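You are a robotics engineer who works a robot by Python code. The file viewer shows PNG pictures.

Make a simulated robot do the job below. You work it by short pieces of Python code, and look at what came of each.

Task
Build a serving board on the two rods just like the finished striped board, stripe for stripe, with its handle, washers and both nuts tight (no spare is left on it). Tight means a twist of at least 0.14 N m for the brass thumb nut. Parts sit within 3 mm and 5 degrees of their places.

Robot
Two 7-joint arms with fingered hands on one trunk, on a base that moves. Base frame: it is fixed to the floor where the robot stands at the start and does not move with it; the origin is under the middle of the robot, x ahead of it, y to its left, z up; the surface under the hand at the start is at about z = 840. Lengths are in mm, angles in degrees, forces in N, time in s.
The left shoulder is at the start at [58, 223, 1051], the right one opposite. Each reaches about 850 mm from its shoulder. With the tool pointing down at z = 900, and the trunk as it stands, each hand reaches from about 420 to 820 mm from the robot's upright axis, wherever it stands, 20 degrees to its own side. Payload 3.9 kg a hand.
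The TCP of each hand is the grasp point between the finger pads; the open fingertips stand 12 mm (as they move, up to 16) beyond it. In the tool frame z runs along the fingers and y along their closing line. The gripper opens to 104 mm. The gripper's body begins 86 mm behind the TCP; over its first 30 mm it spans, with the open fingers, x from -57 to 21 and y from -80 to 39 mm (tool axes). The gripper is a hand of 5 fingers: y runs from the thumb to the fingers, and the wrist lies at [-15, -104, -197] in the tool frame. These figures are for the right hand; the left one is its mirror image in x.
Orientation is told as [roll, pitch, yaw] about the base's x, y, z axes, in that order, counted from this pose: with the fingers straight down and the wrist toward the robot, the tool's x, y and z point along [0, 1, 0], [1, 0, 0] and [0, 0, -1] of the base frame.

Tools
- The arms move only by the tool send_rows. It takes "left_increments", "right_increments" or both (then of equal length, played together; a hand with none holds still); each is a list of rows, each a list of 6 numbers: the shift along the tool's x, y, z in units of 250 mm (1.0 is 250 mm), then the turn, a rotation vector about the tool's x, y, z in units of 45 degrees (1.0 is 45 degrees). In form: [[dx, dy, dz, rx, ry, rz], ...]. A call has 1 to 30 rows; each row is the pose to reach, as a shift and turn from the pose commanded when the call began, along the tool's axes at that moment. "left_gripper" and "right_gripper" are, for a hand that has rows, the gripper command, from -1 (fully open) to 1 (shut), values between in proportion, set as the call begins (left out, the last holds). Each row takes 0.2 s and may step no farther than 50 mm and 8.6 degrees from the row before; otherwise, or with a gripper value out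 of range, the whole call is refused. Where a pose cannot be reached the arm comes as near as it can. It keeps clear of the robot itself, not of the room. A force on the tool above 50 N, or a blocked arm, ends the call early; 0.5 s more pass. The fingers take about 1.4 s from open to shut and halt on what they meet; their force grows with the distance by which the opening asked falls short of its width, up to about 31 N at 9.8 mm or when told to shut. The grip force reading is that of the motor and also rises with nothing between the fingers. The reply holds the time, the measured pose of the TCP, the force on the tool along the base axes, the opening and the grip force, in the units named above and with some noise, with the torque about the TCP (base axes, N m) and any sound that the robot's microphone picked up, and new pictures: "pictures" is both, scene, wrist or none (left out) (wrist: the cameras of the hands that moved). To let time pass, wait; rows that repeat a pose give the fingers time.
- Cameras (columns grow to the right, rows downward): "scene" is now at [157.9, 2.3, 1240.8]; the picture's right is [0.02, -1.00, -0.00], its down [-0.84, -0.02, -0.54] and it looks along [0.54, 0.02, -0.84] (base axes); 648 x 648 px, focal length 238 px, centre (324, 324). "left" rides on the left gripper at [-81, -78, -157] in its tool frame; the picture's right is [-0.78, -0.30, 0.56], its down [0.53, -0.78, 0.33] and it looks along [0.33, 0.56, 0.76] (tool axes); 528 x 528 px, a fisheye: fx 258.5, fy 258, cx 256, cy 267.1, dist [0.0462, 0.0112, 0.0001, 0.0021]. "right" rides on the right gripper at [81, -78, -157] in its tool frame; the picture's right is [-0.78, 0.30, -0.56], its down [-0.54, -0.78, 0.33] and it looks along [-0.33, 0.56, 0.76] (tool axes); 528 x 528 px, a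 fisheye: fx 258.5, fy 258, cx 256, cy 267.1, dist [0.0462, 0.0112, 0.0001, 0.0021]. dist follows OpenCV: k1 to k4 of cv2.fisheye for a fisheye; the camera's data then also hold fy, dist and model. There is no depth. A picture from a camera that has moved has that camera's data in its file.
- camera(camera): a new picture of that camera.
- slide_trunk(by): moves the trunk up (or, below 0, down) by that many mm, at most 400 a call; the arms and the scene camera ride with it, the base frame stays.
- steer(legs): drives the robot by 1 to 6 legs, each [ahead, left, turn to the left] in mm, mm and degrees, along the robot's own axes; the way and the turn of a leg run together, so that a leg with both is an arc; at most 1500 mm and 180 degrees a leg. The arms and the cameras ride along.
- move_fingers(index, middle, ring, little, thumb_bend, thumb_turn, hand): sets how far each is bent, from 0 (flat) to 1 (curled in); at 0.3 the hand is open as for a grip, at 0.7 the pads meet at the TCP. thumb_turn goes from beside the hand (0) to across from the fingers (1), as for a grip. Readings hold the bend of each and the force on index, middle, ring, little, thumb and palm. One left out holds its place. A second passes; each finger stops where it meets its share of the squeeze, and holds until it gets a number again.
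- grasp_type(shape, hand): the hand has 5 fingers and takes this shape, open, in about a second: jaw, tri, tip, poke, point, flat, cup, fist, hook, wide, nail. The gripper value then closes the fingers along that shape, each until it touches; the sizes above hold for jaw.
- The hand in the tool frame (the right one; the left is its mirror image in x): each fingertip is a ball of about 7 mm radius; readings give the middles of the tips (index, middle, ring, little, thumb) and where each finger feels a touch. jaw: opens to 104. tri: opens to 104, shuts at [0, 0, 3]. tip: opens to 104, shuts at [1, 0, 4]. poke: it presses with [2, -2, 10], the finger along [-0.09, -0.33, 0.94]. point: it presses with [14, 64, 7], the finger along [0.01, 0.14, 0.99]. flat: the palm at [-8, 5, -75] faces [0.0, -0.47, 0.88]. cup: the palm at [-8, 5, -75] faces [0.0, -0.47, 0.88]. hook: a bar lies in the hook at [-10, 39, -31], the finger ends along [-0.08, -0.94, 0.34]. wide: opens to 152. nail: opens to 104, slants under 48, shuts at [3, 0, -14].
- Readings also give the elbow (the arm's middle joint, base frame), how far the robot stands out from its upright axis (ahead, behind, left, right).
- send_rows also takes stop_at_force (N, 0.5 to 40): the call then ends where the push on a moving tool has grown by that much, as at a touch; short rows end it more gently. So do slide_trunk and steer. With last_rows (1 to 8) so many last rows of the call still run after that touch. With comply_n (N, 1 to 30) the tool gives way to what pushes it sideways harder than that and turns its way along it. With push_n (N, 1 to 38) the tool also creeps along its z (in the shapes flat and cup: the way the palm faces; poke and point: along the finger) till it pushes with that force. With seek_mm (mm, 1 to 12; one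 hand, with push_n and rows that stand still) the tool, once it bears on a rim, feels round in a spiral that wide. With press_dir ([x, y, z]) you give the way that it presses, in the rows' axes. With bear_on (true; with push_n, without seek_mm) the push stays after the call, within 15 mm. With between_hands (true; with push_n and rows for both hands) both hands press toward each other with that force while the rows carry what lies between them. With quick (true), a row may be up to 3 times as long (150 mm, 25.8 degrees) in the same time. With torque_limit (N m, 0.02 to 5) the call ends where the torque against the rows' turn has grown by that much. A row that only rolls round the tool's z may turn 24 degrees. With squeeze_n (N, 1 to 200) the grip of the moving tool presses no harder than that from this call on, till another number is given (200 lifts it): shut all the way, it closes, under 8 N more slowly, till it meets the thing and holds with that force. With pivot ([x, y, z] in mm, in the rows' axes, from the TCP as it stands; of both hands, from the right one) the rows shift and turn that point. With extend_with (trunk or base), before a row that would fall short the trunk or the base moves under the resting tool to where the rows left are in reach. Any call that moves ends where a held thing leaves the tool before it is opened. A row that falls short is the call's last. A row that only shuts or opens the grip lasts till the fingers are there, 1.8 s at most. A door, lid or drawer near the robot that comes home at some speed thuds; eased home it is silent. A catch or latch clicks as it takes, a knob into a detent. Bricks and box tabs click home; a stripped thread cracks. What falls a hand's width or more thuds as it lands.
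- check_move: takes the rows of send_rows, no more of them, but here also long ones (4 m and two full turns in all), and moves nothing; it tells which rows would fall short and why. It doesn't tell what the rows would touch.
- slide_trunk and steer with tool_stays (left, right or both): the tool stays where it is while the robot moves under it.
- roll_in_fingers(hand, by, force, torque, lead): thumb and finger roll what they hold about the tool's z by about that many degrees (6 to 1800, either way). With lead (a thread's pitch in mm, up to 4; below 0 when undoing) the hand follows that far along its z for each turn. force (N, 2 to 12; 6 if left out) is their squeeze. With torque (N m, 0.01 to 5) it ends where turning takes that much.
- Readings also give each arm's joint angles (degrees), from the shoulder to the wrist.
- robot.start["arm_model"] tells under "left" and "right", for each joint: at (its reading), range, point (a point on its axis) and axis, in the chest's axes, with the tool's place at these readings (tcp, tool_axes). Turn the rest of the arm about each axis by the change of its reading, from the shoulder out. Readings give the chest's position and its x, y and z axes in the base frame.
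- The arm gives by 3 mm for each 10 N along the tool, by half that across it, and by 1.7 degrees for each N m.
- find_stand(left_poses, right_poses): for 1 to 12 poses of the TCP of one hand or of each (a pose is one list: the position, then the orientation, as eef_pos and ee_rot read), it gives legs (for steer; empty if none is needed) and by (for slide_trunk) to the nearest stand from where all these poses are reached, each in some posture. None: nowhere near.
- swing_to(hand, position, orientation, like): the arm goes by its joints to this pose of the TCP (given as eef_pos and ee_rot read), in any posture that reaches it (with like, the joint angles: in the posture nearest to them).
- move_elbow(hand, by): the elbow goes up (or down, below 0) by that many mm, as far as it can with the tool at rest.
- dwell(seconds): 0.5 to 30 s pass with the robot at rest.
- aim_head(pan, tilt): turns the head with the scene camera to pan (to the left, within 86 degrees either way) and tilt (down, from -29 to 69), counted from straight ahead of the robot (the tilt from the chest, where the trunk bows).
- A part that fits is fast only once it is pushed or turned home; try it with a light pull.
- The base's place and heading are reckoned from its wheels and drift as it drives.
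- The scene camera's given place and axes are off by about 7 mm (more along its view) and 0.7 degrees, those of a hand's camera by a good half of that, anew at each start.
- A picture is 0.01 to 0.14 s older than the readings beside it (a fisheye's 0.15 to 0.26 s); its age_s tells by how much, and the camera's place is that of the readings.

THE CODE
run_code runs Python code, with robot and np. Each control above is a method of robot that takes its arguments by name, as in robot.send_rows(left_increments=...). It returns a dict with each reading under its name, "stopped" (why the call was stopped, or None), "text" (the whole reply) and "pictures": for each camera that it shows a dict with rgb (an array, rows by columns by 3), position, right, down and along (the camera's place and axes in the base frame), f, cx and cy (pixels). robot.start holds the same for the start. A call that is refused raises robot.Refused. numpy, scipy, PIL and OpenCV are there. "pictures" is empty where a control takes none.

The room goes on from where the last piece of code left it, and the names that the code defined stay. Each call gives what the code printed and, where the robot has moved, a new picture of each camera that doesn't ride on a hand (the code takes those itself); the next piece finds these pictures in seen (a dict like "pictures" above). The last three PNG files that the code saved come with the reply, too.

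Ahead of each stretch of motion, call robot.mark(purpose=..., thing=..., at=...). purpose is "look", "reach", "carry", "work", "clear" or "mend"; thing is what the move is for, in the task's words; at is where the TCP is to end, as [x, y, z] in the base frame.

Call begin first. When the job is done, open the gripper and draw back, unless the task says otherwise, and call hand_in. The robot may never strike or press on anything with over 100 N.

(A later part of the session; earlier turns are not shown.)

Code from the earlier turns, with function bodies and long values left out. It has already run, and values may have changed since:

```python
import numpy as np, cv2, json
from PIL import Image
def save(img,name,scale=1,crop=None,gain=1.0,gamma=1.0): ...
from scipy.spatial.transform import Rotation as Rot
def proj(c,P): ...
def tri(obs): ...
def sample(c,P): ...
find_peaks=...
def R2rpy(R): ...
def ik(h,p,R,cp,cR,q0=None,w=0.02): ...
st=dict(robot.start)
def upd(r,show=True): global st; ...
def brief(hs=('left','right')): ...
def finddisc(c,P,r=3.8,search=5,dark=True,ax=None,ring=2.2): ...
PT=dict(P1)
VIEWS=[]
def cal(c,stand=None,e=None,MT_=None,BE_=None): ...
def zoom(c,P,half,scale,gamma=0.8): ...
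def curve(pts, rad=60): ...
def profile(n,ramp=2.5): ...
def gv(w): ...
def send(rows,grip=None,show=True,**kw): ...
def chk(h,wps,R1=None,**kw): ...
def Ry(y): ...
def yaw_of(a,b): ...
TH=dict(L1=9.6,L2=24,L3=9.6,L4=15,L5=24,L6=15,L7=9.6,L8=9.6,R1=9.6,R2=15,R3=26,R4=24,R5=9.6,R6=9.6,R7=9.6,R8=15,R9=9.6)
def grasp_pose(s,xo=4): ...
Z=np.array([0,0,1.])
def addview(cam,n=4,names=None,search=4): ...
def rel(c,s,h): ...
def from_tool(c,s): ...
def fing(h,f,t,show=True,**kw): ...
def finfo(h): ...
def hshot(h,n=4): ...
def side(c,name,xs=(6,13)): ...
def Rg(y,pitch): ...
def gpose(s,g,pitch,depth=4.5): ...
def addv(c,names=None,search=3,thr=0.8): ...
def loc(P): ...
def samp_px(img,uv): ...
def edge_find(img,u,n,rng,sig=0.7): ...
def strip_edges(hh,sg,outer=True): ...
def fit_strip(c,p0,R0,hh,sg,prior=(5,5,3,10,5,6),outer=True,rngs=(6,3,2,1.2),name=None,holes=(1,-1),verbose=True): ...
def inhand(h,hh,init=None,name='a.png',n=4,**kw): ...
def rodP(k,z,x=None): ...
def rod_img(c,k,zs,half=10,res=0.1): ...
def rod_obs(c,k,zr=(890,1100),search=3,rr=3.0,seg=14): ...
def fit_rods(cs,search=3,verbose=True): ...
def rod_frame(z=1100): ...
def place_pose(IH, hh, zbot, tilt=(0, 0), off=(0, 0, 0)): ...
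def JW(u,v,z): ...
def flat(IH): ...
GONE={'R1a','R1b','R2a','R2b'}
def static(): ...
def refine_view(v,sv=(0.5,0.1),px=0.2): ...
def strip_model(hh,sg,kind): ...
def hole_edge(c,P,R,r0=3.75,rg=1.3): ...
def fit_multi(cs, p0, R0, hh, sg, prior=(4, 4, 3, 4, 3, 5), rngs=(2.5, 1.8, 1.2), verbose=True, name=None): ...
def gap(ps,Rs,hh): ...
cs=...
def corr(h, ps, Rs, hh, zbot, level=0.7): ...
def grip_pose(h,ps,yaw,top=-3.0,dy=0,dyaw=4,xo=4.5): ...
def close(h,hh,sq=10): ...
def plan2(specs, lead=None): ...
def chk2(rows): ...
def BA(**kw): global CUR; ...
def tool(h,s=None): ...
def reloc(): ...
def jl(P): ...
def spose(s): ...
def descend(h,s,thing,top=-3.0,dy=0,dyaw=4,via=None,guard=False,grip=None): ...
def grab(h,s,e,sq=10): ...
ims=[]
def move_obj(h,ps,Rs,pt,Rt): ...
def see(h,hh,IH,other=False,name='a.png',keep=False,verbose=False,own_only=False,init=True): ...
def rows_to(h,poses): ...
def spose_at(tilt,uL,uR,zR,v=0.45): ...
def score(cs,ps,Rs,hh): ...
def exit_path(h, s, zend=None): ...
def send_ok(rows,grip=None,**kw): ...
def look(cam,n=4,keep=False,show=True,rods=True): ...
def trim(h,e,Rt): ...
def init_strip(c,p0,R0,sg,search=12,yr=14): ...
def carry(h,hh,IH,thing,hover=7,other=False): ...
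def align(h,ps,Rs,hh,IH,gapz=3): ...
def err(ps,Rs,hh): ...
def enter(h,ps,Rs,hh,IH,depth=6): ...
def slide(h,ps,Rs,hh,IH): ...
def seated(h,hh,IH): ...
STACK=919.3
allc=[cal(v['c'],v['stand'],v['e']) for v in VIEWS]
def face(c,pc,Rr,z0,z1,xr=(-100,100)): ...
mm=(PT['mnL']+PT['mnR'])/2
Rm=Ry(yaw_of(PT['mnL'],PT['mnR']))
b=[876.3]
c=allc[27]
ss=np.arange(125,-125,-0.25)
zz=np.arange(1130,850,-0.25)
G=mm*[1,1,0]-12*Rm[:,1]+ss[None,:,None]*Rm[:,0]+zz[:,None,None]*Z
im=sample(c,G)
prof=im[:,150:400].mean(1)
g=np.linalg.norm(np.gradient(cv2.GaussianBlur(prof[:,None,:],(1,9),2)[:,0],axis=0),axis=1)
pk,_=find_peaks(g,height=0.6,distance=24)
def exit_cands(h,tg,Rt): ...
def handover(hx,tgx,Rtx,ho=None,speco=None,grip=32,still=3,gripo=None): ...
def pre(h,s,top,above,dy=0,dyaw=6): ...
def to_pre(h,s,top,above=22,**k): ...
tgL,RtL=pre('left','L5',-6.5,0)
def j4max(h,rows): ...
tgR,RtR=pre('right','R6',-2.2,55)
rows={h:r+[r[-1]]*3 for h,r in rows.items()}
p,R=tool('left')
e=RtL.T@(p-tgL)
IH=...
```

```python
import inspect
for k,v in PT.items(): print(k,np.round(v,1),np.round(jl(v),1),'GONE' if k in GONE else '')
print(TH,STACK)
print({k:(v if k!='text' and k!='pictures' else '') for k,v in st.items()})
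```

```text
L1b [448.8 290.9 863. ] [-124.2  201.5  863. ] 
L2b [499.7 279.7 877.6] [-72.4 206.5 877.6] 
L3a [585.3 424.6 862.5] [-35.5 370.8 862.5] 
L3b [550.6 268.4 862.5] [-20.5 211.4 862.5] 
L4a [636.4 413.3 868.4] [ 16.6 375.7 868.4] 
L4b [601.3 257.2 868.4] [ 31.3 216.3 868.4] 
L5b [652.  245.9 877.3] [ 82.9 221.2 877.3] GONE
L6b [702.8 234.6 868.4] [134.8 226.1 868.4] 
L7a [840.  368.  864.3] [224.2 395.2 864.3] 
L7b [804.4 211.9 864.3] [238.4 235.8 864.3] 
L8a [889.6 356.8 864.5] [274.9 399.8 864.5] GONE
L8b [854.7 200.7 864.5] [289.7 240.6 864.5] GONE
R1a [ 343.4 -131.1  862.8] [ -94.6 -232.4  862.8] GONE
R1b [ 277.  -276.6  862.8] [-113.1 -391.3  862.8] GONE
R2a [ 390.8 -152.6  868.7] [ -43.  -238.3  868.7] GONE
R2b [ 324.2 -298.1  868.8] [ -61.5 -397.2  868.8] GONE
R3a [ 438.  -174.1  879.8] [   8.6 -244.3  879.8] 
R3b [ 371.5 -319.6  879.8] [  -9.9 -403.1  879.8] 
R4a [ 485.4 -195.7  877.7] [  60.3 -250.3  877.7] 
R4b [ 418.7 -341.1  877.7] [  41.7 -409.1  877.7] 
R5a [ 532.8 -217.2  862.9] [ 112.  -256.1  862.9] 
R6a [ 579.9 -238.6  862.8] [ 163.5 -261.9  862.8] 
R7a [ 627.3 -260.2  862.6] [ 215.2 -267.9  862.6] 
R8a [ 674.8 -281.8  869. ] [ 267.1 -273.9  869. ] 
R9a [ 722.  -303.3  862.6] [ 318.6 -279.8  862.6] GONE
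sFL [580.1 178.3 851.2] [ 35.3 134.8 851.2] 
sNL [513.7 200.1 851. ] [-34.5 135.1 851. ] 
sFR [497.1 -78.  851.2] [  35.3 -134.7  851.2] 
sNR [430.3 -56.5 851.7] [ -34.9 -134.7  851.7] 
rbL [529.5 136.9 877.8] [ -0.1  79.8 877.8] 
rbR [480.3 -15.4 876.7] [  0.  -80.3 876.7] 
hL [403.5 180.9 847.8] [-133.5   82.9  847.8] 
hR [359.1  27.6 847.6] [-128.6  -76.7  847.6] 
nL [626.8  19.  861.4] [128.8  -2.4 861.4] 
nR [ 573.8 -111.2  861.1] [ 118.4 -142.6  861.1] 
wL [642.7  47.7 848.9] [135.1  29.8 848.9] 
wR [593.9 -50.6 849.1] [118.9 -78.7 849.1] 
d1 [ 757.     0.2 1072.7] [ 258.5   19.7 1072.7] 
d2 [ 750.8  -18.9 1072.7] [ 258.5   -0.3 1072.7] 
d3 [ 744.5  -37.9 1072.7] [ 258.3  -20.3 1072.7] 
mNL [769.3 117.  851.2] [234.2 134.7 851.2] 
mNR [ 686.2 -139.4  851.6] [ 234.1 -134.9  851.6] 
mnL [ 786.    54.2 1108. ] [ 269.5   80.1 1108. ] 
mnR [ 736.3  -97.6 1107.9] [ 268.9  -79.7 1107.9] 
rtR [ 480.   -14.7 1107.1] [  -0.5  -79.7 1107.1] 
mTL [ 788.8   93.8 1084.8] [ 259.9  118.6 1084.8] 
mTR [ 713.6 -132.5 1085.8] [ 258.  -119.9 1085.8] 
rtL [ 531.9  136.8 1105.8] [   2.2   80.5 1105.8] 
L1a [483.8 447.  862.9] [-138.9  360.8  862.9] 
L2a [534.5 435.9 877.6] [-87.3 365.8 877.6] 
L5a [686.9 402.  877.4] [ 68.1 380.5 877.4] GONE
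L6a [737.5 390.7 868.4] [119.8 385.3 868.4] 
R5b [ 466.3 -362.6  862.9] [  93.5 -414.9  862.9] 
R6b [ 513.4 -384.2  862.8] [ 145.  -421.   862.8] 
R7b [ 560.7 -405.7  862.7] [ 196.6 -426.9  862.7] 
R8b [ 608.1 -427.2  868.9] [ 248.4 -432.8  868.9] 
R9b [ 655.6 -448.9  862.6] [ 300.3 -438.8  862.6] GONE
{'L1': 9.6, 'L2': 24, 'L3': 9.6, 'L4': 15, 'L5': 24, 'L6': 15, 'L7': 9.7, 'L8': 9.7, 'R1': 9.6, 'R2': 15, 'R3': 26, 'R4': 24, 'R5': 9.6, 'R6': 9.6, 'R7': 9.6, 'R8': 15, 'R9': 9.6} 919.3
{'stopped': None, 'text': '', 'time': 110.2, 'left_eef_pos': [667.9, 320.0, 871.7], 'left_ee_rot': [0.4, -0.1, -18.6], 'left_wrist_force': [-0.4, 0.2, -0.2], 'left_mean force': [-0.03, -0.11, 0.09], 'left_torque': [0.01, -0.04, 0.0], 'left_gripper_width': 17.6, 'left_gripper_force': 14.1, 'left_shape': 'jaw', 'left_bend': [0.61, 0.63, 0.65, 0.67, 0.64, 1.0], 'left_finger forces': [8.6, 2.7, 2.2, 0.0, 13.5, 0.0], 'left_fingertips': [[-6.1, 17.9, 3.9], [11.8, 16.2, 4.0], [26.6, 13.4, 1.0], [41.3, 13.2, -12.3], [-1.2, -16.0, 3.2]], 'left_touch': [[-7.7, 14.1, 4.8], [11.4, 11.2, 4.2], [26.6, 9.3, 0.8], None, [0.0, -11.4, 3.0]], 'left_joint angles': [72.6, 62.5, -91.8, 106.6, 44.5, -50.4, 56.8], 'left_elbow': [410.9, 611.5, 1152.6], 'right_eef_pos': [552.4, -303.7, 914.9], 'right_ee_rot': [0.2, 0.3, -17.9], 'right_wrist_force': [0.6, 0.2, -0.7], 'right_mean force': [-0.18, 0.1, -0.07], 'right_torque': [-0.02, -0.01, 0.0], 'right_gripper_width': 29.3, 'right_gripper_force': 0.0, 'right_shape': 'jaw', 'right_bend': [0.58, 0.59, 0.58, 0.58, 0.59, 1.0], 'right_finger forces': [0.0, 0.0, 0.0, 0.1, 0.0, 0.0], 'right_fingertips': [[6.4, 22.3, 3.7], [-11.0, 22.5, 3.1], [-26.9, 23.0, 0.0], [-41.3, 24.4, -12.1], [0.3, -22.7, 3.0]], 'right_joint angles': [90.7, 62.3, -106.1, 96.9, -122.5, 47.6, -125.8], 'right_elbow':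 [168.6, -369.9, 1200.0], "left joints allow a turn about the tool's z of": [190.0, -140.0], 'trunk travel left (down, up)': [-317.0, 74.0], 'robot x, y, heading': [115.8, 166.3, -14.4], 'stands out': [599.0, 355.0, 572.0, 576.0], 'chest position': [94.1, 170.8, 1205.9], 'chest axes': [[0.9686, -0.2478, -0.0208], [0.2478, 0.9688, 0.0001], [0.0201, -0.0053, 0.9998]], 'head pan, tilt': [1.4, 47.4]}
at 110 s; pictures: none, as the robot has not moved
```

```python
def exit_cands(h,tg,Rt):
    sg=1 if h=='right' else -1;p,R=tool(h)
    return [dict(wps=[np.r_[p[:2],1146],JW(15,-sg*200,1140),tg+60*Z,tg],R1=Rt,rad=[22,90,55],turn=(.3,.9),step=42)]
ps,Rs,IH=carry('left',24,IH,'thick dark strip (stripe 5)')
print(gap(ps,Rs,24))
```

```text
t 115.0 stopped: None chest [94.2, 168.8, 1204.2]
  left [504.6, 58.7, 1133.2] [-0.3, -0.2, -26.4] F [-0.4, 0.3, -0.1] T [-0.02, 0.05, 0.0] w 17.6 g 13.9 q [106.9, 23.2, -81.5, 116.7, 72.7, -90.9, 81.4]
  >> ["left joints allow a turn about the tool's z of: [220.0, -130.0]"]
  bend [0.62, 0.63, 0.65, 0.67, 0.64, 1.0] ff [8.1, 3.5, 2.9, 0.0, 14.4, 0.1] 
  tips [[-6.1, 17.9, 3.9], [11.8, 16.2, 4.0], [26.9, 13.9, -0.3], [41.3, 13.2, -12.3], [0.3, -17.6, 3.3]] 
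  touch [[-5.7, 13.9, 3.8], [10.6, 11.1, 2.6], [26.7, 9.3, 0.1], None, [1.0, -12.3, 2.6]] jaw
   left 24 rms 0.09 rod 20 [ 1.43 -0.63 -0.81  0.02 -0.04 -0.02]
   scene 27 rms 0.12 rod 22 [ 0.18 -0.1   0.08 -0.01 -0.01 -0.02]
  fit [ 0.28 -0.83  0.08 -0.86  0.58 -1.22] sd [0.18 0.32 0.39 1.1  0.15 0.09]
     own bias [0.21 0.62 0.04] mad 0.09 holes [-0.89  0.1  -0.24 -0.35]
     scene bias [-0.03 -0.05 -0.07] mad 0.16 holes [0.72 0.02 0.66 0.09]
  strip [ 506.55   61.89 1139.27] [ -0.13  -1.31 -17.6 ] gap(v,u,z) L,R [1.36 1.31 7.1  1.3  2.22 7.46] 
  in hand [ 6.55  1.44 -5.99] [-1.09  0.28 -8.95]
[[1.36 1.31 7.1 ]
 [1.3  2.22 7.46]]
at 115 s; pictures: scene, a.png
```

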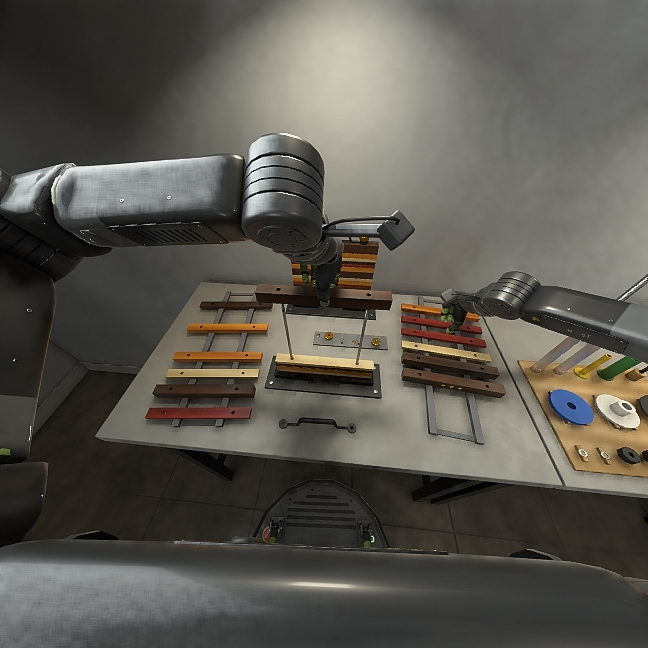

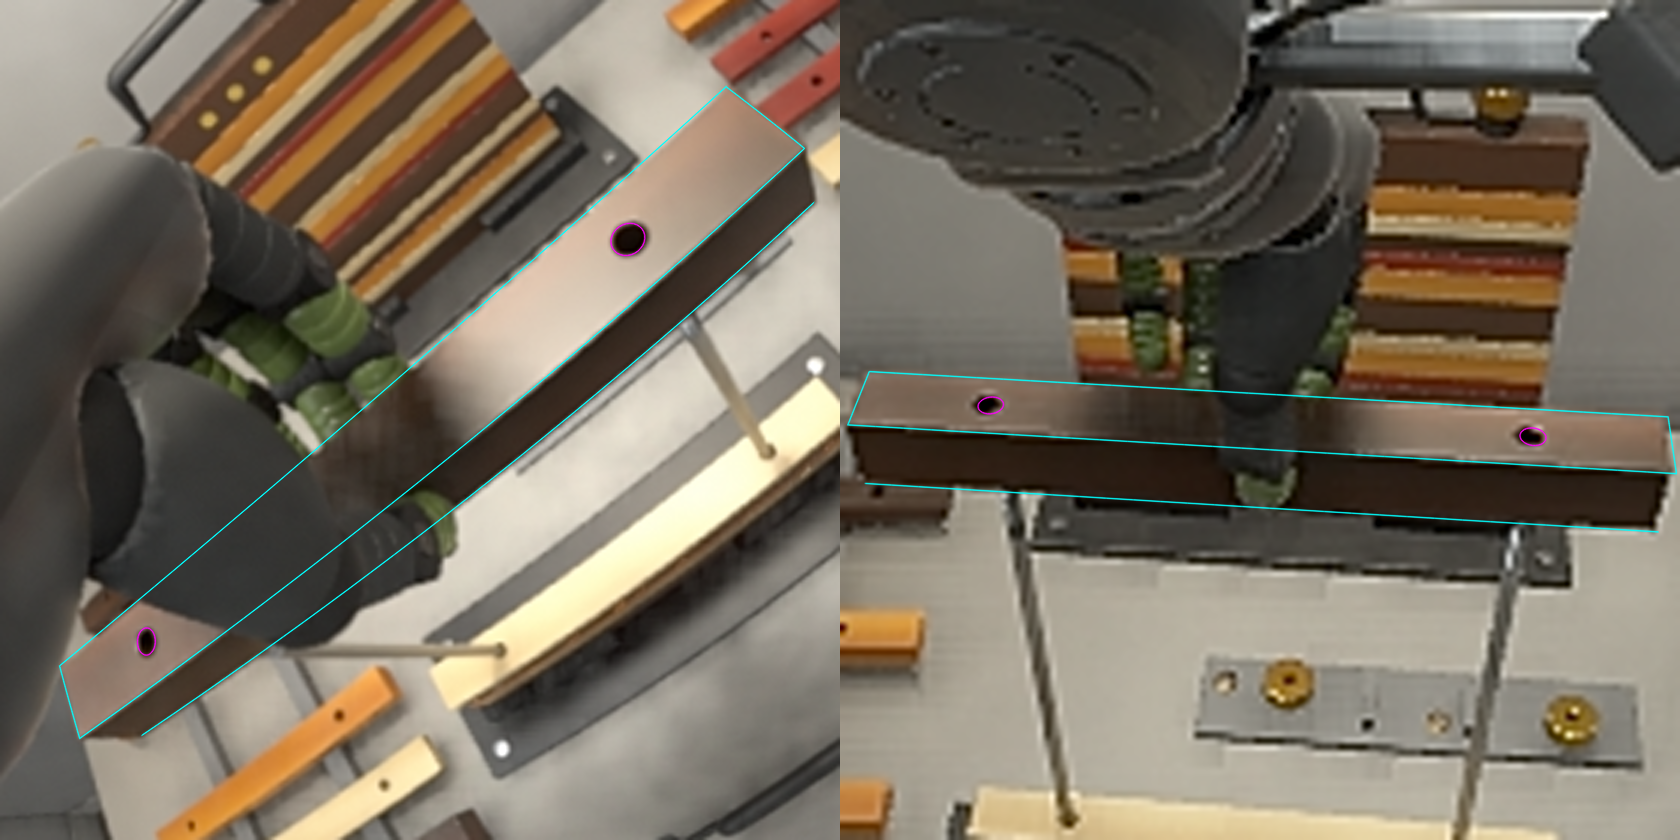

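```python
ps,Rs,IH=align('left',ps,Rs,24,IH)
print('err',err(ps,Rs,24))
if err(ps,Rs,24)<1.0:
    ps,Rs,IH,ok=enter('left',ps,Rs,24,IH)
```

```text
left 25 rms 0.10 rod 21 [-0.24 -0.23 -0.89 -0.02 -0.08 -0.08]
  strip [ 505.19   62.26 1135.92] [ -0.74  -0.37 -20.04] gap(v,u,z) L,R [ 0.96  2.91  2.88  1.02 -3.02  4.96] 
  in hand [ 6.63  0.77 -6.58] [-0.79 -0.37 -7.01]
err 3.1841476701047706
at 116 s; pictures: scene, a.png
```

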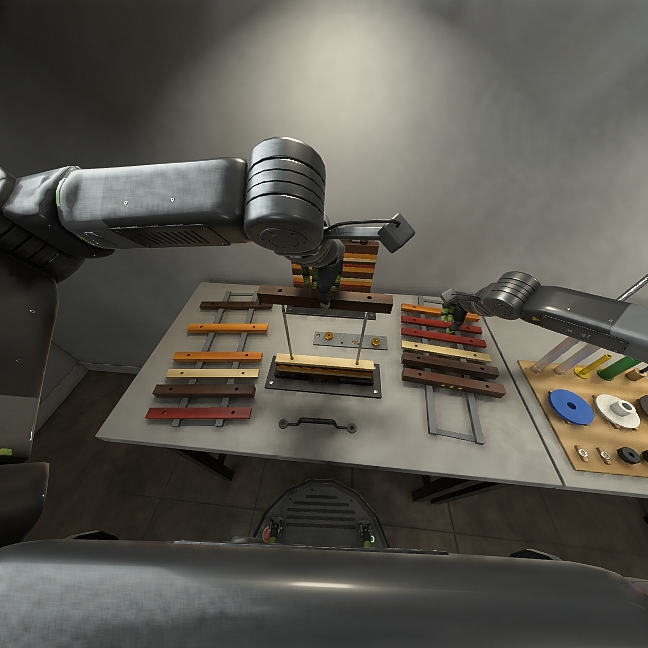

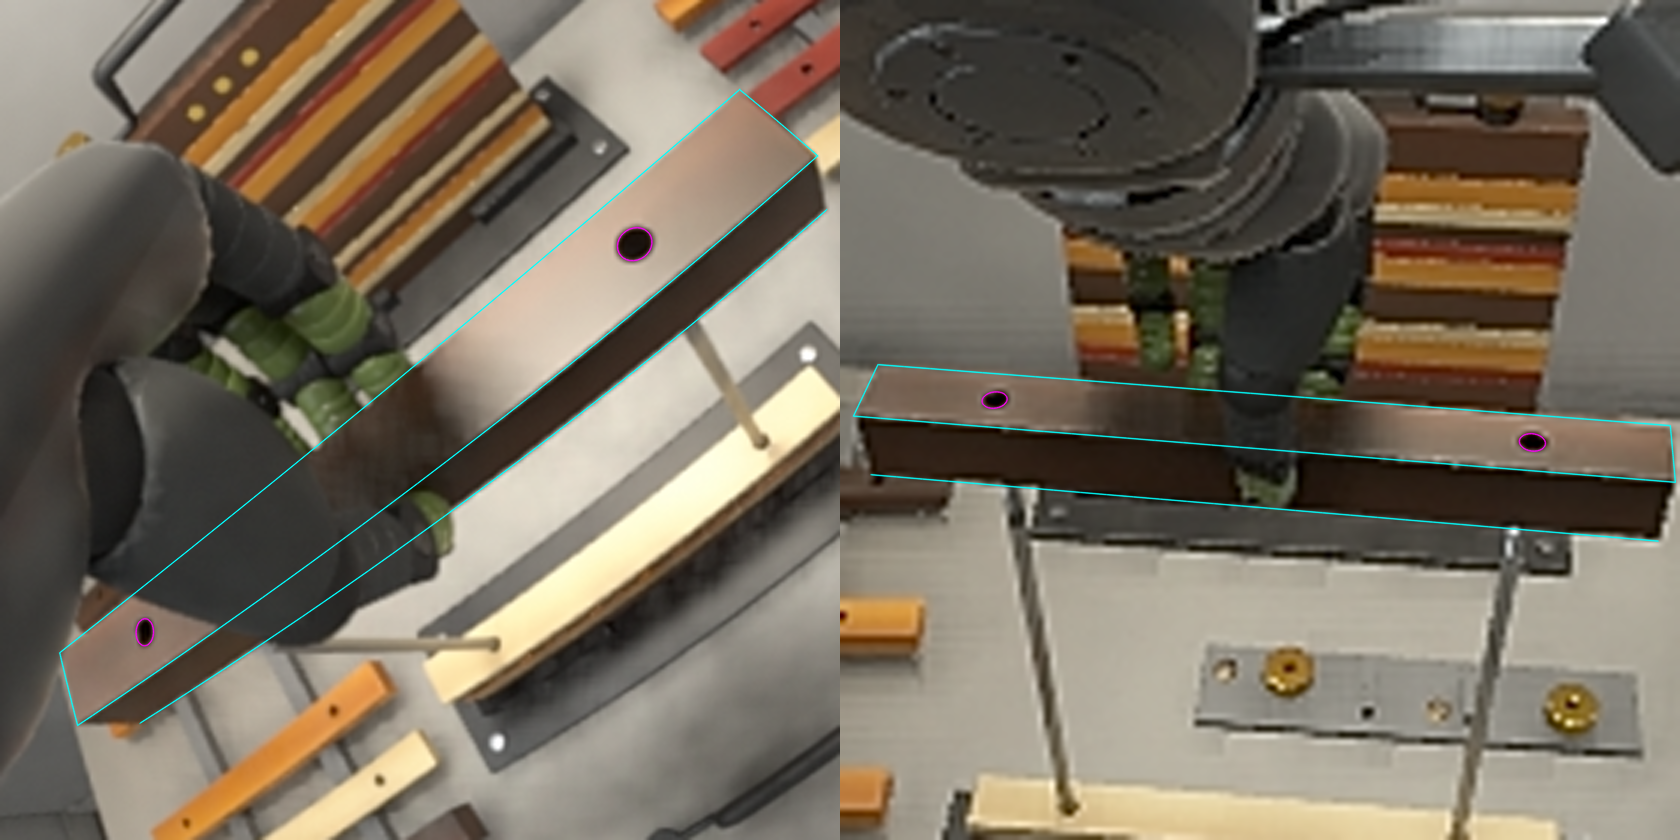

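```python
finfo('left');brief(['left'])
for i in range(3):
    ps,Rs,IH=see('left',24,IH,init=False)
```

```text
bend [0.62, 0.63, 0.65, 0.67, 0.63, 1.0] ff [7.9, 3.4, 2.9, 0.0, 14.2, 0.1] 
  tips [[-6.1, 17.9, 3.9], [11.8, 16.2, 4.0], [26.9, 13.2, 1.0], [41.3, 13.2, -12.3], [0.3, -17.6, 3.3]] 
  touch [[-5.3, 13.5, 3.9], [10.1, 10.8, 2.3], [27.2, 8.4, 0.6], None, [1.1, -12.3, 3.1]] jaw
t 116.1 stopped: None chest [94.2, 168.7, 1204.2]
  left [502.9, 57.3, 1128.4] [-0.4, 0.4, -27.0] F [-0.2, 0.3, -1.1] T [-0.05, 0.0, -0.02] w 17.7 g 14.1 q [106.5, 23.0, -81.6, 116.6, 72.8, -90.6, 81.1]
   left 25 rms 0.10 rod 21 [-0.3  -0.24 -0.87 -0.02 -0.07 -0.08]
  strip [ 505.23   62.27 1135.92] [ -0.75  -0.33 -20.04] gap(v,u,z) L,R [ 0.99  2.93  2.88  1.05 -3.    4.97] 
  in hand [ 6.63  0.77 -6.57] [-0.75 -0.37 -7.02]
   left 25 rms 0.10 rod 21 [-0.29 -0.25 -0.87 -0.02 -0.08 -0.08]
  strip [ 505.23   62.27 1135.92] [ -0.75  -0.31 -20.04] gap(v,u,z) L,R [ 0.98  2.92  2.88  1.04 -3.01  4.97] 
  in hand [ 6.63  0.77 -6.57] [-0.73 -0.37 -7.01]
   left 25 rms 0.10 rod 21 [-0.22 -0.14 -0.91 -0.01 -0.09 -0.08]
  strip [ 505.13   62.31 1135.97] [ -0.76  -0.39 -20.05] gap(v,u,z) L,R [ 0.99  2.86  2.91  1.05 -3.1   5.03] 
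  in hand [ 6.63  0.75 -6.63] [-0.8  -0.38 -7.  ]
at 116 s; pictures: a.png
```

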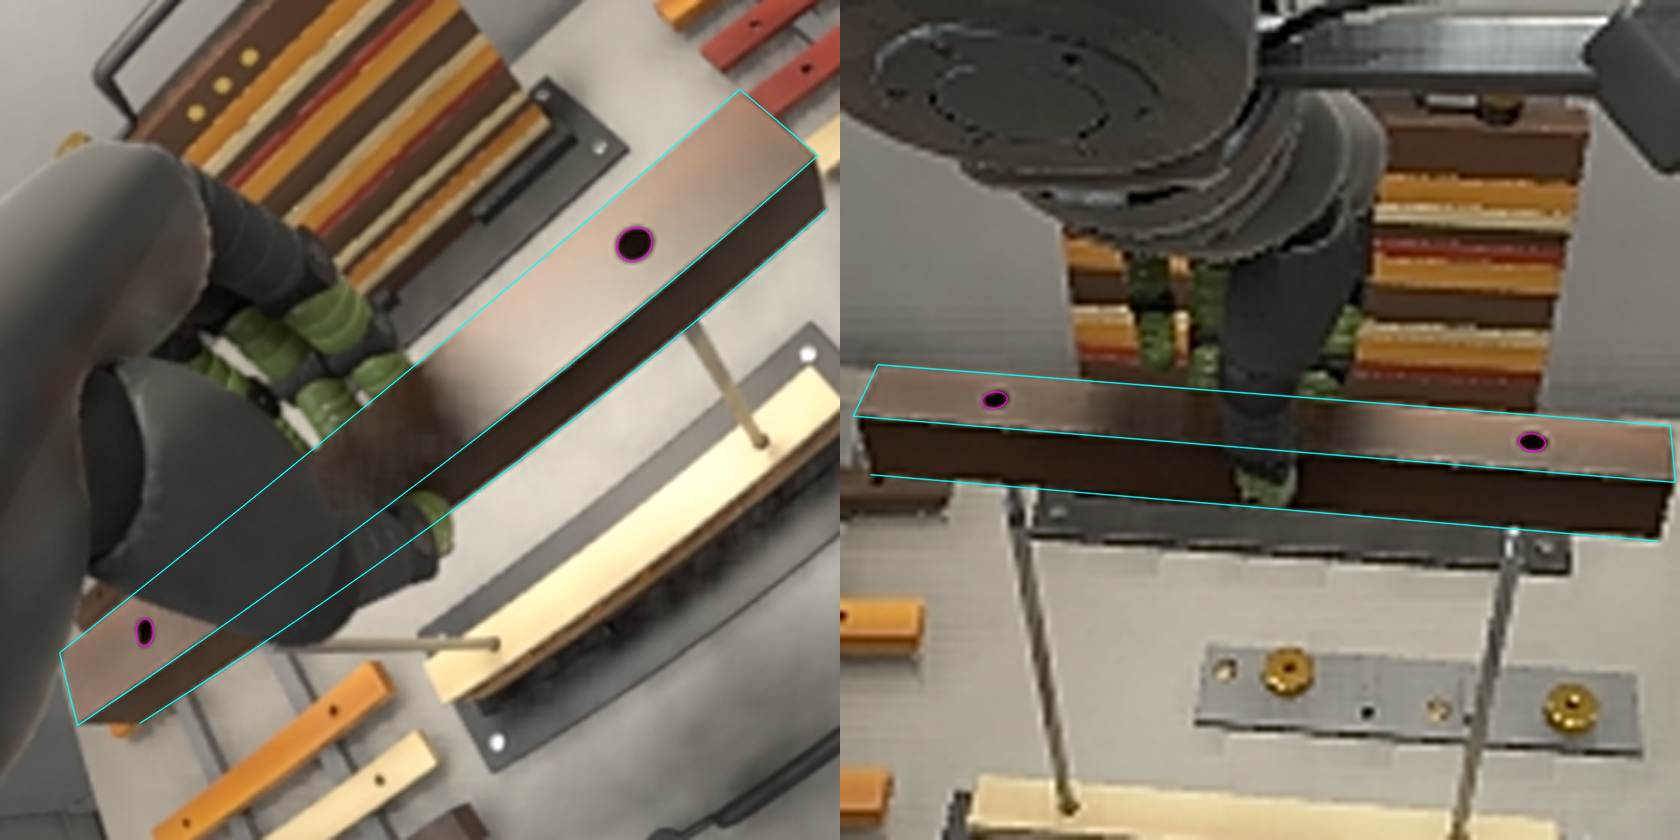

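```python
ps,Rs,IH=align('left',ps,Rs,24,IH)
print('err',err(ps,Rs,24));finfo('left')
if err(ps,Rs,24)<1.0:
    ps,Rs,IH,ok=enter('left',ps,Rs,24,IH)
```

```text
left 24 rms 0.09 rod 20 [ 0.28 -0.5  -1.14 -0.01 -0.08 -0.04]
  strip [ 504.66   61.21 1135.84] [  0.29  -0.03 -17.97] gap(v,u,z) L,R [ 0.31 -0.31  4.25  0.24 -0.43  3.43] 
  in hand [ 6.61  0.67 -6.67] [-0.62 -0.39 -7.03]
err 0.4893322273409197
  bend [0.62, 0.63, 0.65, 0.67, 0.63, 1.0] ff [7.9, 3.4, 2.9, 0.0, 14.0, 0.0] 
  tips [[-6.1, 17.9, 3.9], [11.8, 16.2, 4.0], [26.9, 13.2, 1.0], [41.3, 13.2, -12.3], [0.3, -17.6, 3.3]] 
  touch [[-6.1, 12.8, 3.7], [9.3, 11.0, 2.9], [27.8, 8.6, 0.3], None, [0.6, -12.4, 2.5]] jaw
t 118.1 stopped: None chest [94.1, 168.6, 1204.2]
  left [501.3, 56.3, 1118.8] [0.3, 0.5, -24.4] F [1.2, -0.8, 0.3] T [0.06, -0.03, -0.01] w 17.2 g 14.0 q [106.0, 21.6, -82.9, 116.6, 71.6, -92.0, 84.2]
  >> ["left joints allow a turn about the tool's z of: [220.0, -130.0]"]
   left 24 rms 0.09 rod 21 [-1.55 -1.45 -0.73  0.04  0.05 -0.03]
  strip [ 506.41   58.62 1122.99] [  5.11   1.5  -15.61] gap(v,u,z) L,R [ -0.01  -1.65  -1.79   0.68   4.4  -16.03] 
  in hand [ 5.4   3.27 -2.37] [ 1.43  4.71 -8.91]
  ENTER NOT OK dtilt 5.22
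at 118 s; pictures: scene, a.png
```

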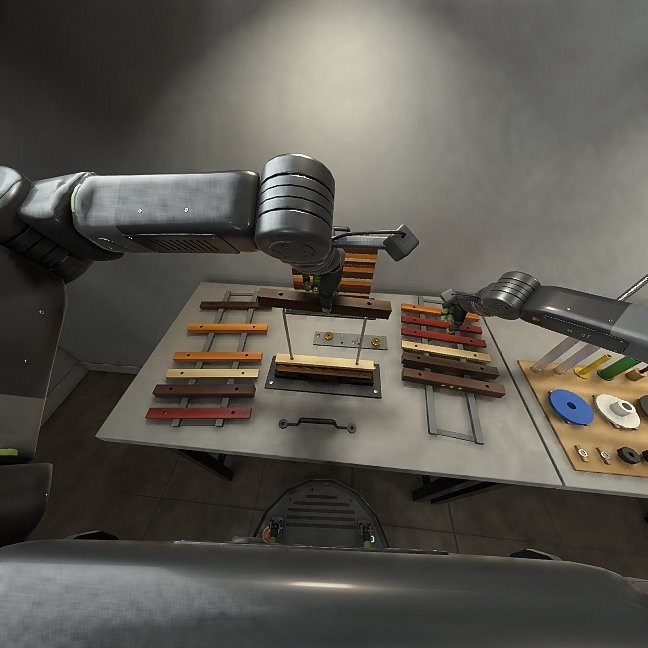

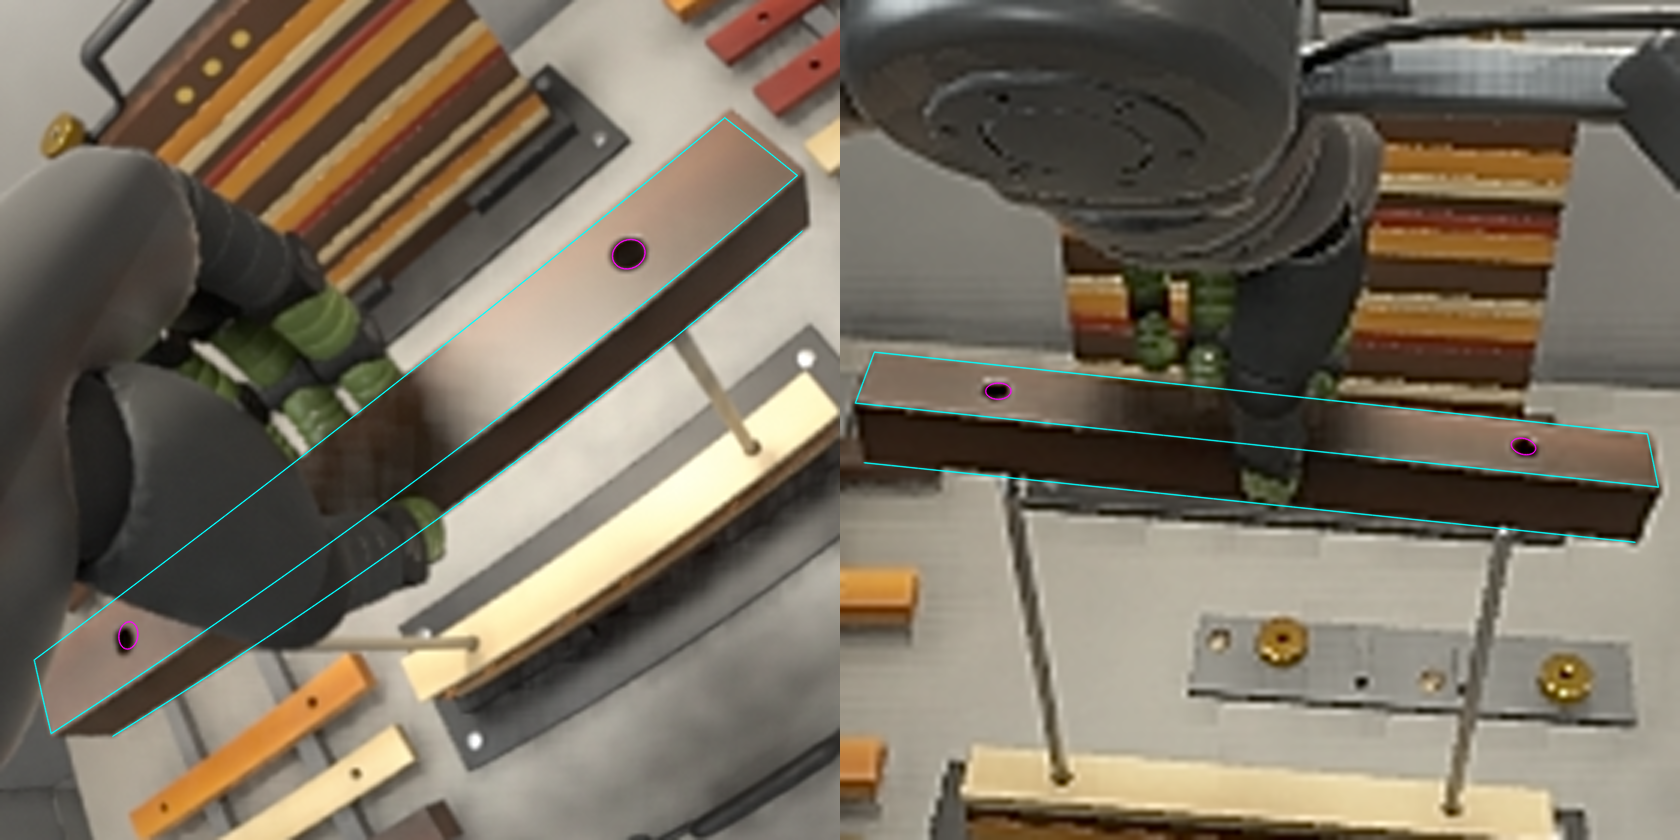

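```python
def refit(h,hh,IH,other=True,zoff=0):
    sg=1 if h=='right' else -1
    cs=[(look(h),'own'),(look('scene',show=False),'scene')]
    if other: cs.append((look('left' if h=='right' else 'right',show=True),'other'))
    p,R=tool(h);p0,R0=p+R@IH[0]+zoff*Z,R@IH[1]
    for i in range(2): p0,R0=fit_multi(cs,p0,R0,hh,sg,name='a.png',verbose=(i==1),prior=(5,5,5,4,5,5),rngs=(3,2,1.5) if i==0 else (2,1.5,1.2))
    IH=(R.T@(p0-p),R.T@R0);print('  strip',p0,R2rpy(R0),'gap(v,u,z) L,R',gap(p0,R0,hh).ravel(),'\n  in hand',IH[0],np.degrees(Rot.from_matrix(IH[1]).as_rotvec()))
    return p0,R0,IH,cs
ps,Rs,IH2,cs=refit('left',24,IH,zoff=3)
finfo('left')
ims=[zoom(cs[2][0],rodP(k,1108)[0],40,8)[0] for k in 'LR']
Image.fromarray(np.hstack(ims)).save('b.png')
```

```text
left 24 rms 0.09 rod 21 [-1.58 -1.46 -0.72  0.04  0.05 -0.03]
   right 10 rms 0.12 rod 0 [-0.41 -0.7   0.14 -0.   -0.03  0.04]
Traceback (most recent call last):
  File "code87", line 9, in <module>
    ps,Rs,IH2,cs=refit('left',24,IH,zoff=3)
                 ~~~~~^^^^^^^^^^^^^^^^^^^^^
  File "code87", line 6, in refit
    for i in range(2): p0,R0=fit_multi(cs,p0,R0,hh,sg,name='a.png',verbose=(i==1),prior=(5,5,5,4,5,5),rngs=(3,2,1.5) if i==0 else (2,1.5,1.2))
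                             ~~~~~~~~~^^^^^^^^^^^^^^^^^^^^^^^^^^^^^^^^^^^^^^^^^^^^^^^^^^^^^^^^^^^^^^^^^^^^^^^^^^^^^^^^^^^^^^^^^^^^^^^^^^^^^^^^
  File "code41", line 58, in fit_multi
    half,sc=(140,3) if kind=='own' else ((70,6) if kind=='scene' else (105,4));im,o=zoom(c,p+R[:,0]*(sg*20 if kind!='scene' else 0),half,sc)
                                                                                    ~~~~^^^^^^^^^^^^^^^^^^^^^^^^^^^^^^^^^^^^^^^^^^^^^^^^^^^^
  File "code16", line 14, in zoom
    return cv2.resize(im,None,fx=scale,fy=scale,interpolation=cv2.INTER_CUBIC),o
           ~~~~~~~~~~^^^^^^^^^^^^^^^^^^^^^^^^^^^^^^^^^^^^^^^^^^^^^^^^^^^^^^^^^
cv2.error: OpenCV(4.12.0) /io/opencv/modules/imgproc/src/resize.cpp:4208: error: (-215:Assertion failed) !ssize.empty() in function 'resize'
at 118 s; pictures: none, as the robot has not moved
```

```python
ps,Rs,IH2,cs=refit('left',24,IH,other=False,zoff=3)
finfo('left')
```

```text
left 24 rms 0.09 rod 21 [-1.58 -1.45 -0.72  0.04  0.05 -0.03]
  fit [-0.35  1.17  1.93  0.37  0.13 -0.07] sd [0.15 0.33 0.47 0.92 0.19 0.12]
     own bias [ 1.02  0.1  -0.01] mad 0.10 holes [ 0.03 -0.02  1.5  -1.98]
     scene bias [ 0.21 -0.2   0.03] mad 0.17 holes [-0.21 -0.16  0.48 -0.03]
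  strip [ 506.75   58.46 1122.42] [  5.19   1.78 -15.56] gap(v,u,z) L,R [ -0.04  -1.44  -2.24   0.66   4.69 -16.7 ] 
  in hand [ 5.37  3.64 -1.81] [ 1.72  4.77 -8.95]
  bend [0.62, 0.63, 0.66, 0.67, 0.64, 1.0] ff [7.4, 3.0, 3.0, 0.0, 13.4, 0.0] 
  tips [[-6.2, 17.5, 3.8], [11.8, 16.2, 4.0], [26.7, 13.1, -0.5], [41.3, 13.2, -12.3], [0.3, -17.6, 3.3]] 
  touch [[-6.1, 13.1, 4.3], [10.5, 10.7, 3.9], [26.1, 8.7, -0.5], None, [0.7, -12.1, 3.2]] jaw
at 118 s; pictures: a.png
```

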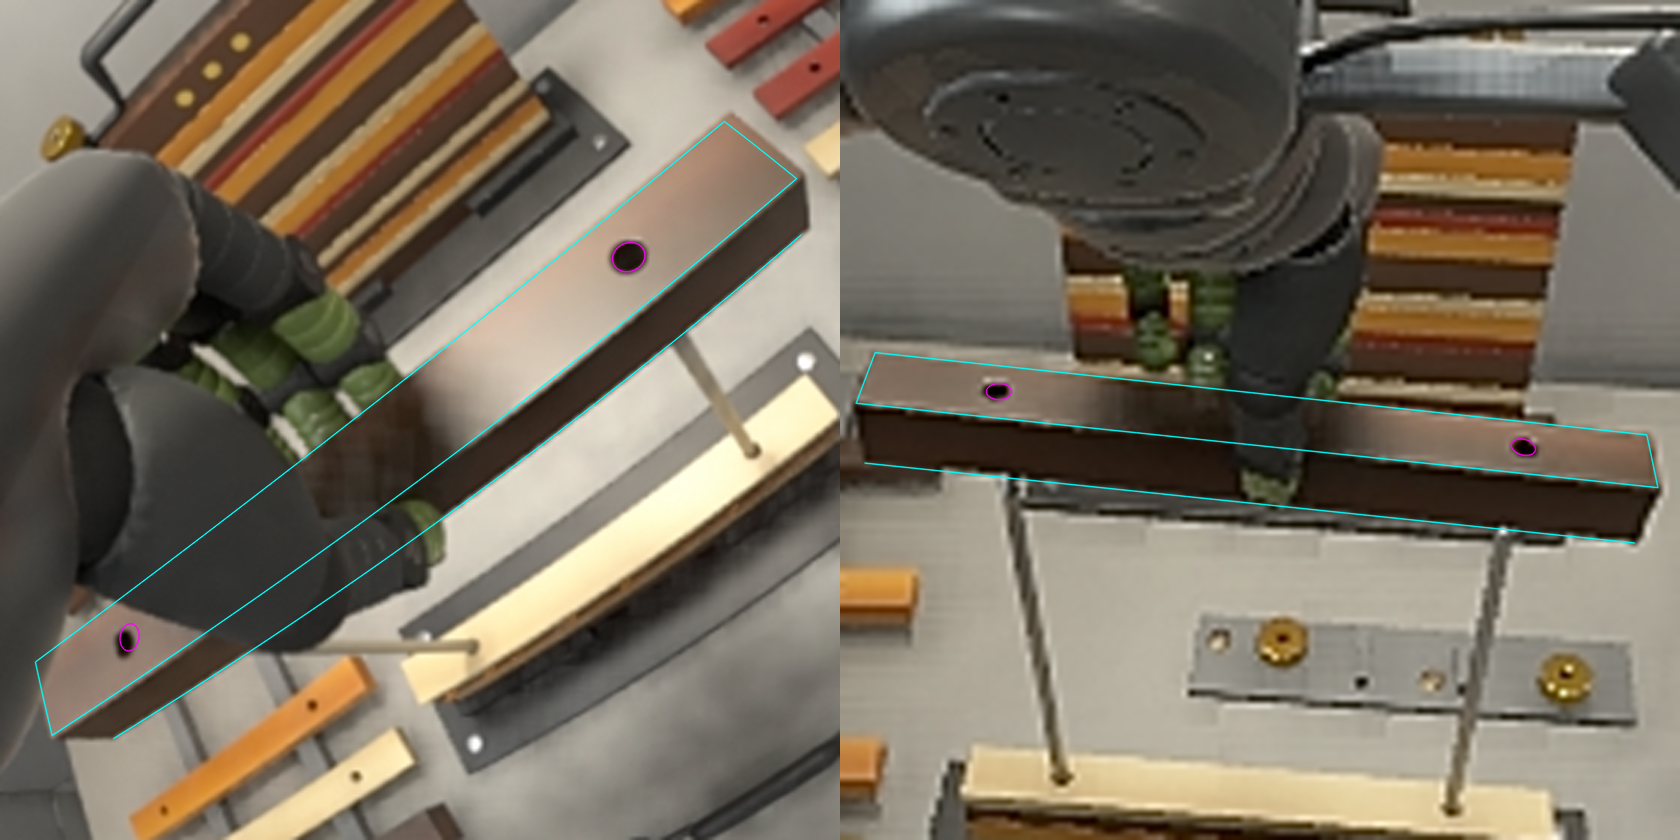

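```python
for s_ in (1,-1):
    P=ps+Rs@[s_*80,0,0]
    uvs=[finddisc(c,P,r=3.7,search=5,ax=(Rs[:,1],Rs[:,0]),ring=1.8) for c,k in cs]
    print(s_,uvs,[proj(c,P) for c,k in cs])
```

```text
1 [(array([176.48, 370.63]), np.float32(0.9795852)), (array([280.98, 294.29]), np.float32(0.93421996))] [array([[178.14, 368.43]]), array([[281.51, 294.26]])]
-1 [(array([344.5 , 241.64]), np.float32(0.9354789)), (array([369.12, 303.69]), np.float32(0.9362295))] [array([[344.56, 241.66]]), array([[368.89, 303.52]])]
at 118 s; pictures: none, as the robot has not moved
```

```python
def holes_init(cs,ps,Rs,search=5):
    Q=[]
    for s_ in (1,-1):
        P=ps+Rs@[s_*80,0,0]
        Q.append(tri([(c,finddisc(c,P,r=3.7,search=search,ax=(Rs[:,1],Rs[:,0]),ring=1.8)[0]) for c,k in cs[:2]]))
    x=Q[0]-Q[1];L=np.linalg.norm(x);x/=L;z=Rs[:,2]-x*(x@Rs[:,2]);z/=np.linalg.norm(z)
    return (Q[0]+Q[1])/2,np.c_[x,np.cross(z,x),z],L
p0,R0,L=holes_init(cs,ps,Rs);print(p0,R2rpy(R0),L)
ps,Rs=fit_multi(cs,p0,R0,24,-1,name='a.png',prior=(5,5,5,4,5,5),rngs=(2.5,1.8,1.2))
p,R=tool('left');IH2=(R.T@(ps-p),R.T@Rs)
print(ps,R2rpy(Rs),gap(ps,Rs,24),IH2[0],np.degrees(Rot.from_matrix(IH2[1]).as_rotvec()))
```

```text
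[ 505.97   58.76 1123.04] [  6.06   1.71 -14.71] 160.99805028256745
  fit [-0.16  0.86  0.6   0.03 -0.84  0.85] sd [0.16 0.33 0.46 0.91 0.19 0.12]
     own bias [ 1.03  0.1  -0.01] mad 0.11 holes [ 0.02 -0.02  1.51 -2.  ]
     scene bias [ 0.22 -0.21  0.03] mad 0.17 holes [-0.22 -0.15  0.49 -0.02]
[ 506.76   58.45 1122.4 ] [  5.19   1.82 -15.55] [[ -0.05  -1.44  -2.25]
 [  0.66   4.69 -16.73]] [ 5.37  3.66 -1.78] [ 1.75  4.77 -8.96]
at 118 s; pictures: a.png
```

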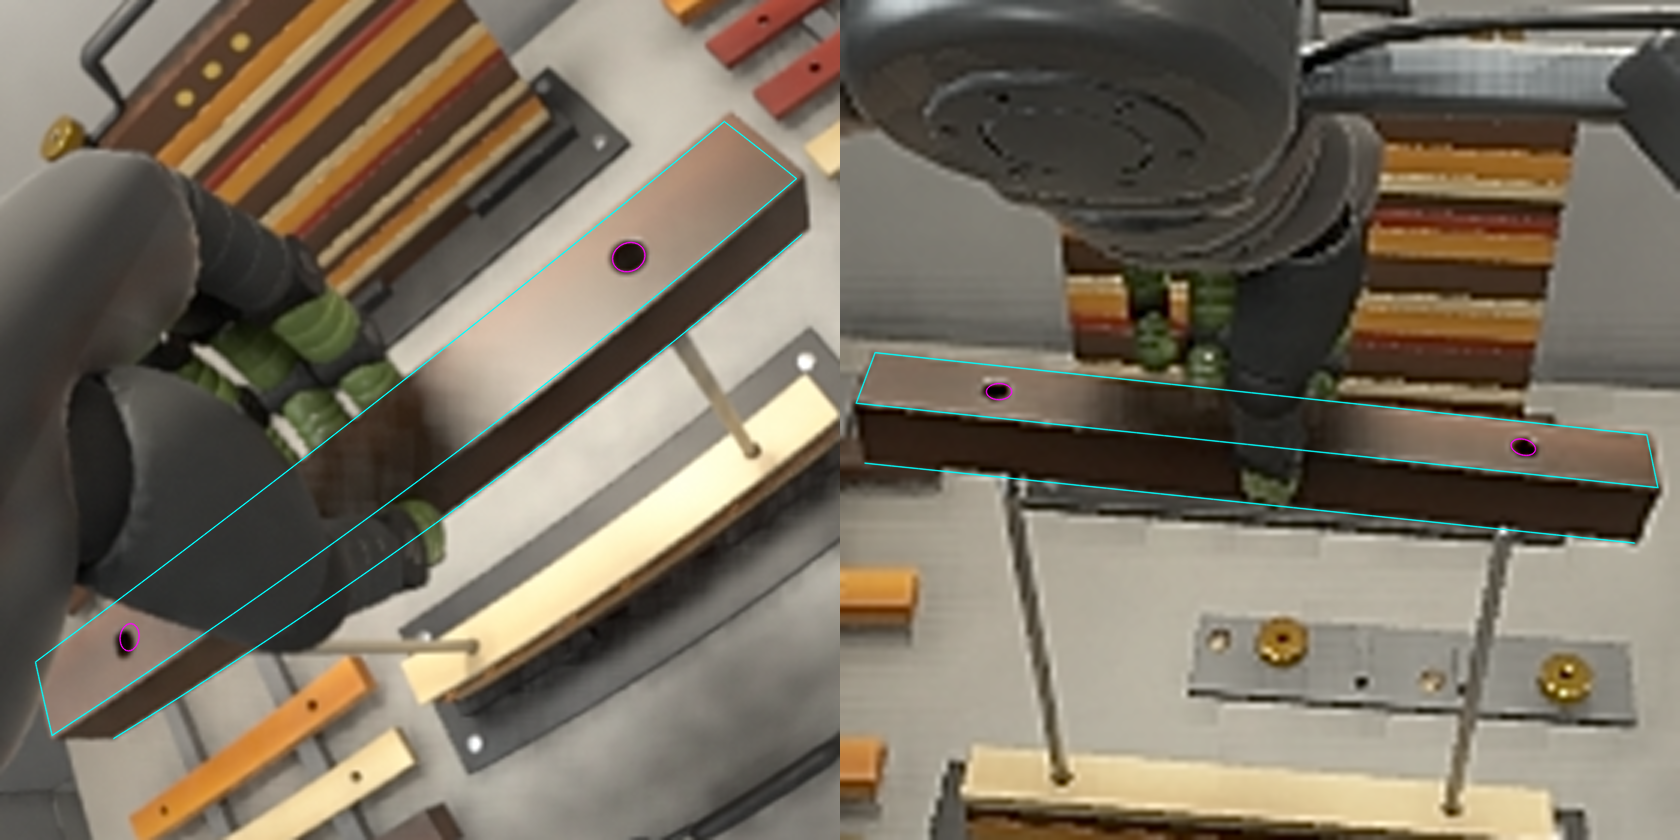

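```python
r=upd(robot.dwell(seconds=0.5),False);brief(['left']);print(st['left_mean force'])
ps,Rs,IH2,cs=refit('left',24,IH2,other=False)
finfo('left')
```

```text
t 118.6 stopped: None chest [94.1, 168.6, 1204.2]
  left [501.4, 56.4, 1118.9] [0.3, 0.5, -24.4] F [-0.3, -0.7, -0.7] T [0.07, -0.03, -0.04] w 17.2 g 14.1 q [106.0, 21.6, -82.9, 116.6, 71.6, -92.0, 84.2]
[-0.01, -0.38, 0.07]
   left 24 rms 0.10 rod 22 [ 0.1  -0.84  0.6  -0.07  0.04  0.07]
  fit [ 0.   -0.01 -0.02 -0.02  0.01 -0.  ] sd [0.11 0.15 0.25 0.73 0.14 0.08]
     own bias [-0.23 -0.14  0.01] mad 0.05 holes [ 0.03 -0.07 -0.12  0.01]
     scene bias [ 0.01 -0.29 -0.16] mad 0.14 holes [ 0.    0.07 -0.12  0.03]
  strip [ 503.56   60.07 1125.45] [  4.24  -0.83 -16.94] gap(v,u,z) L,R [  0.3   -2.21  -0.58   0.7    0.69 -12.39] 
  in hand [ 5.7   0.48 -6.85] [-1.12  3.92 -7.7 ]
  bend [0.62, 0.63, 0.66, 0.67, 0.64, 1.0] ff [7.5, 3.1, 3.0, 0.0, 13.3, 0.0] 
  tips [[-6.1, 17.7, 3.5], [11.8, 16.2, 4.0], [26.7, 13.1, -0.5], [41.3, 13.2, -12.3], [0.3, -17.6, 3.3]] 
  touch [[-6.4, 13.1, 3.9], [10.4, 11.1, 4.1], [26.7, 8.7, 0.2], None, [1.2, -11.6, 2.6]] jaw
at 119 s; pictures: scene, a.png
```

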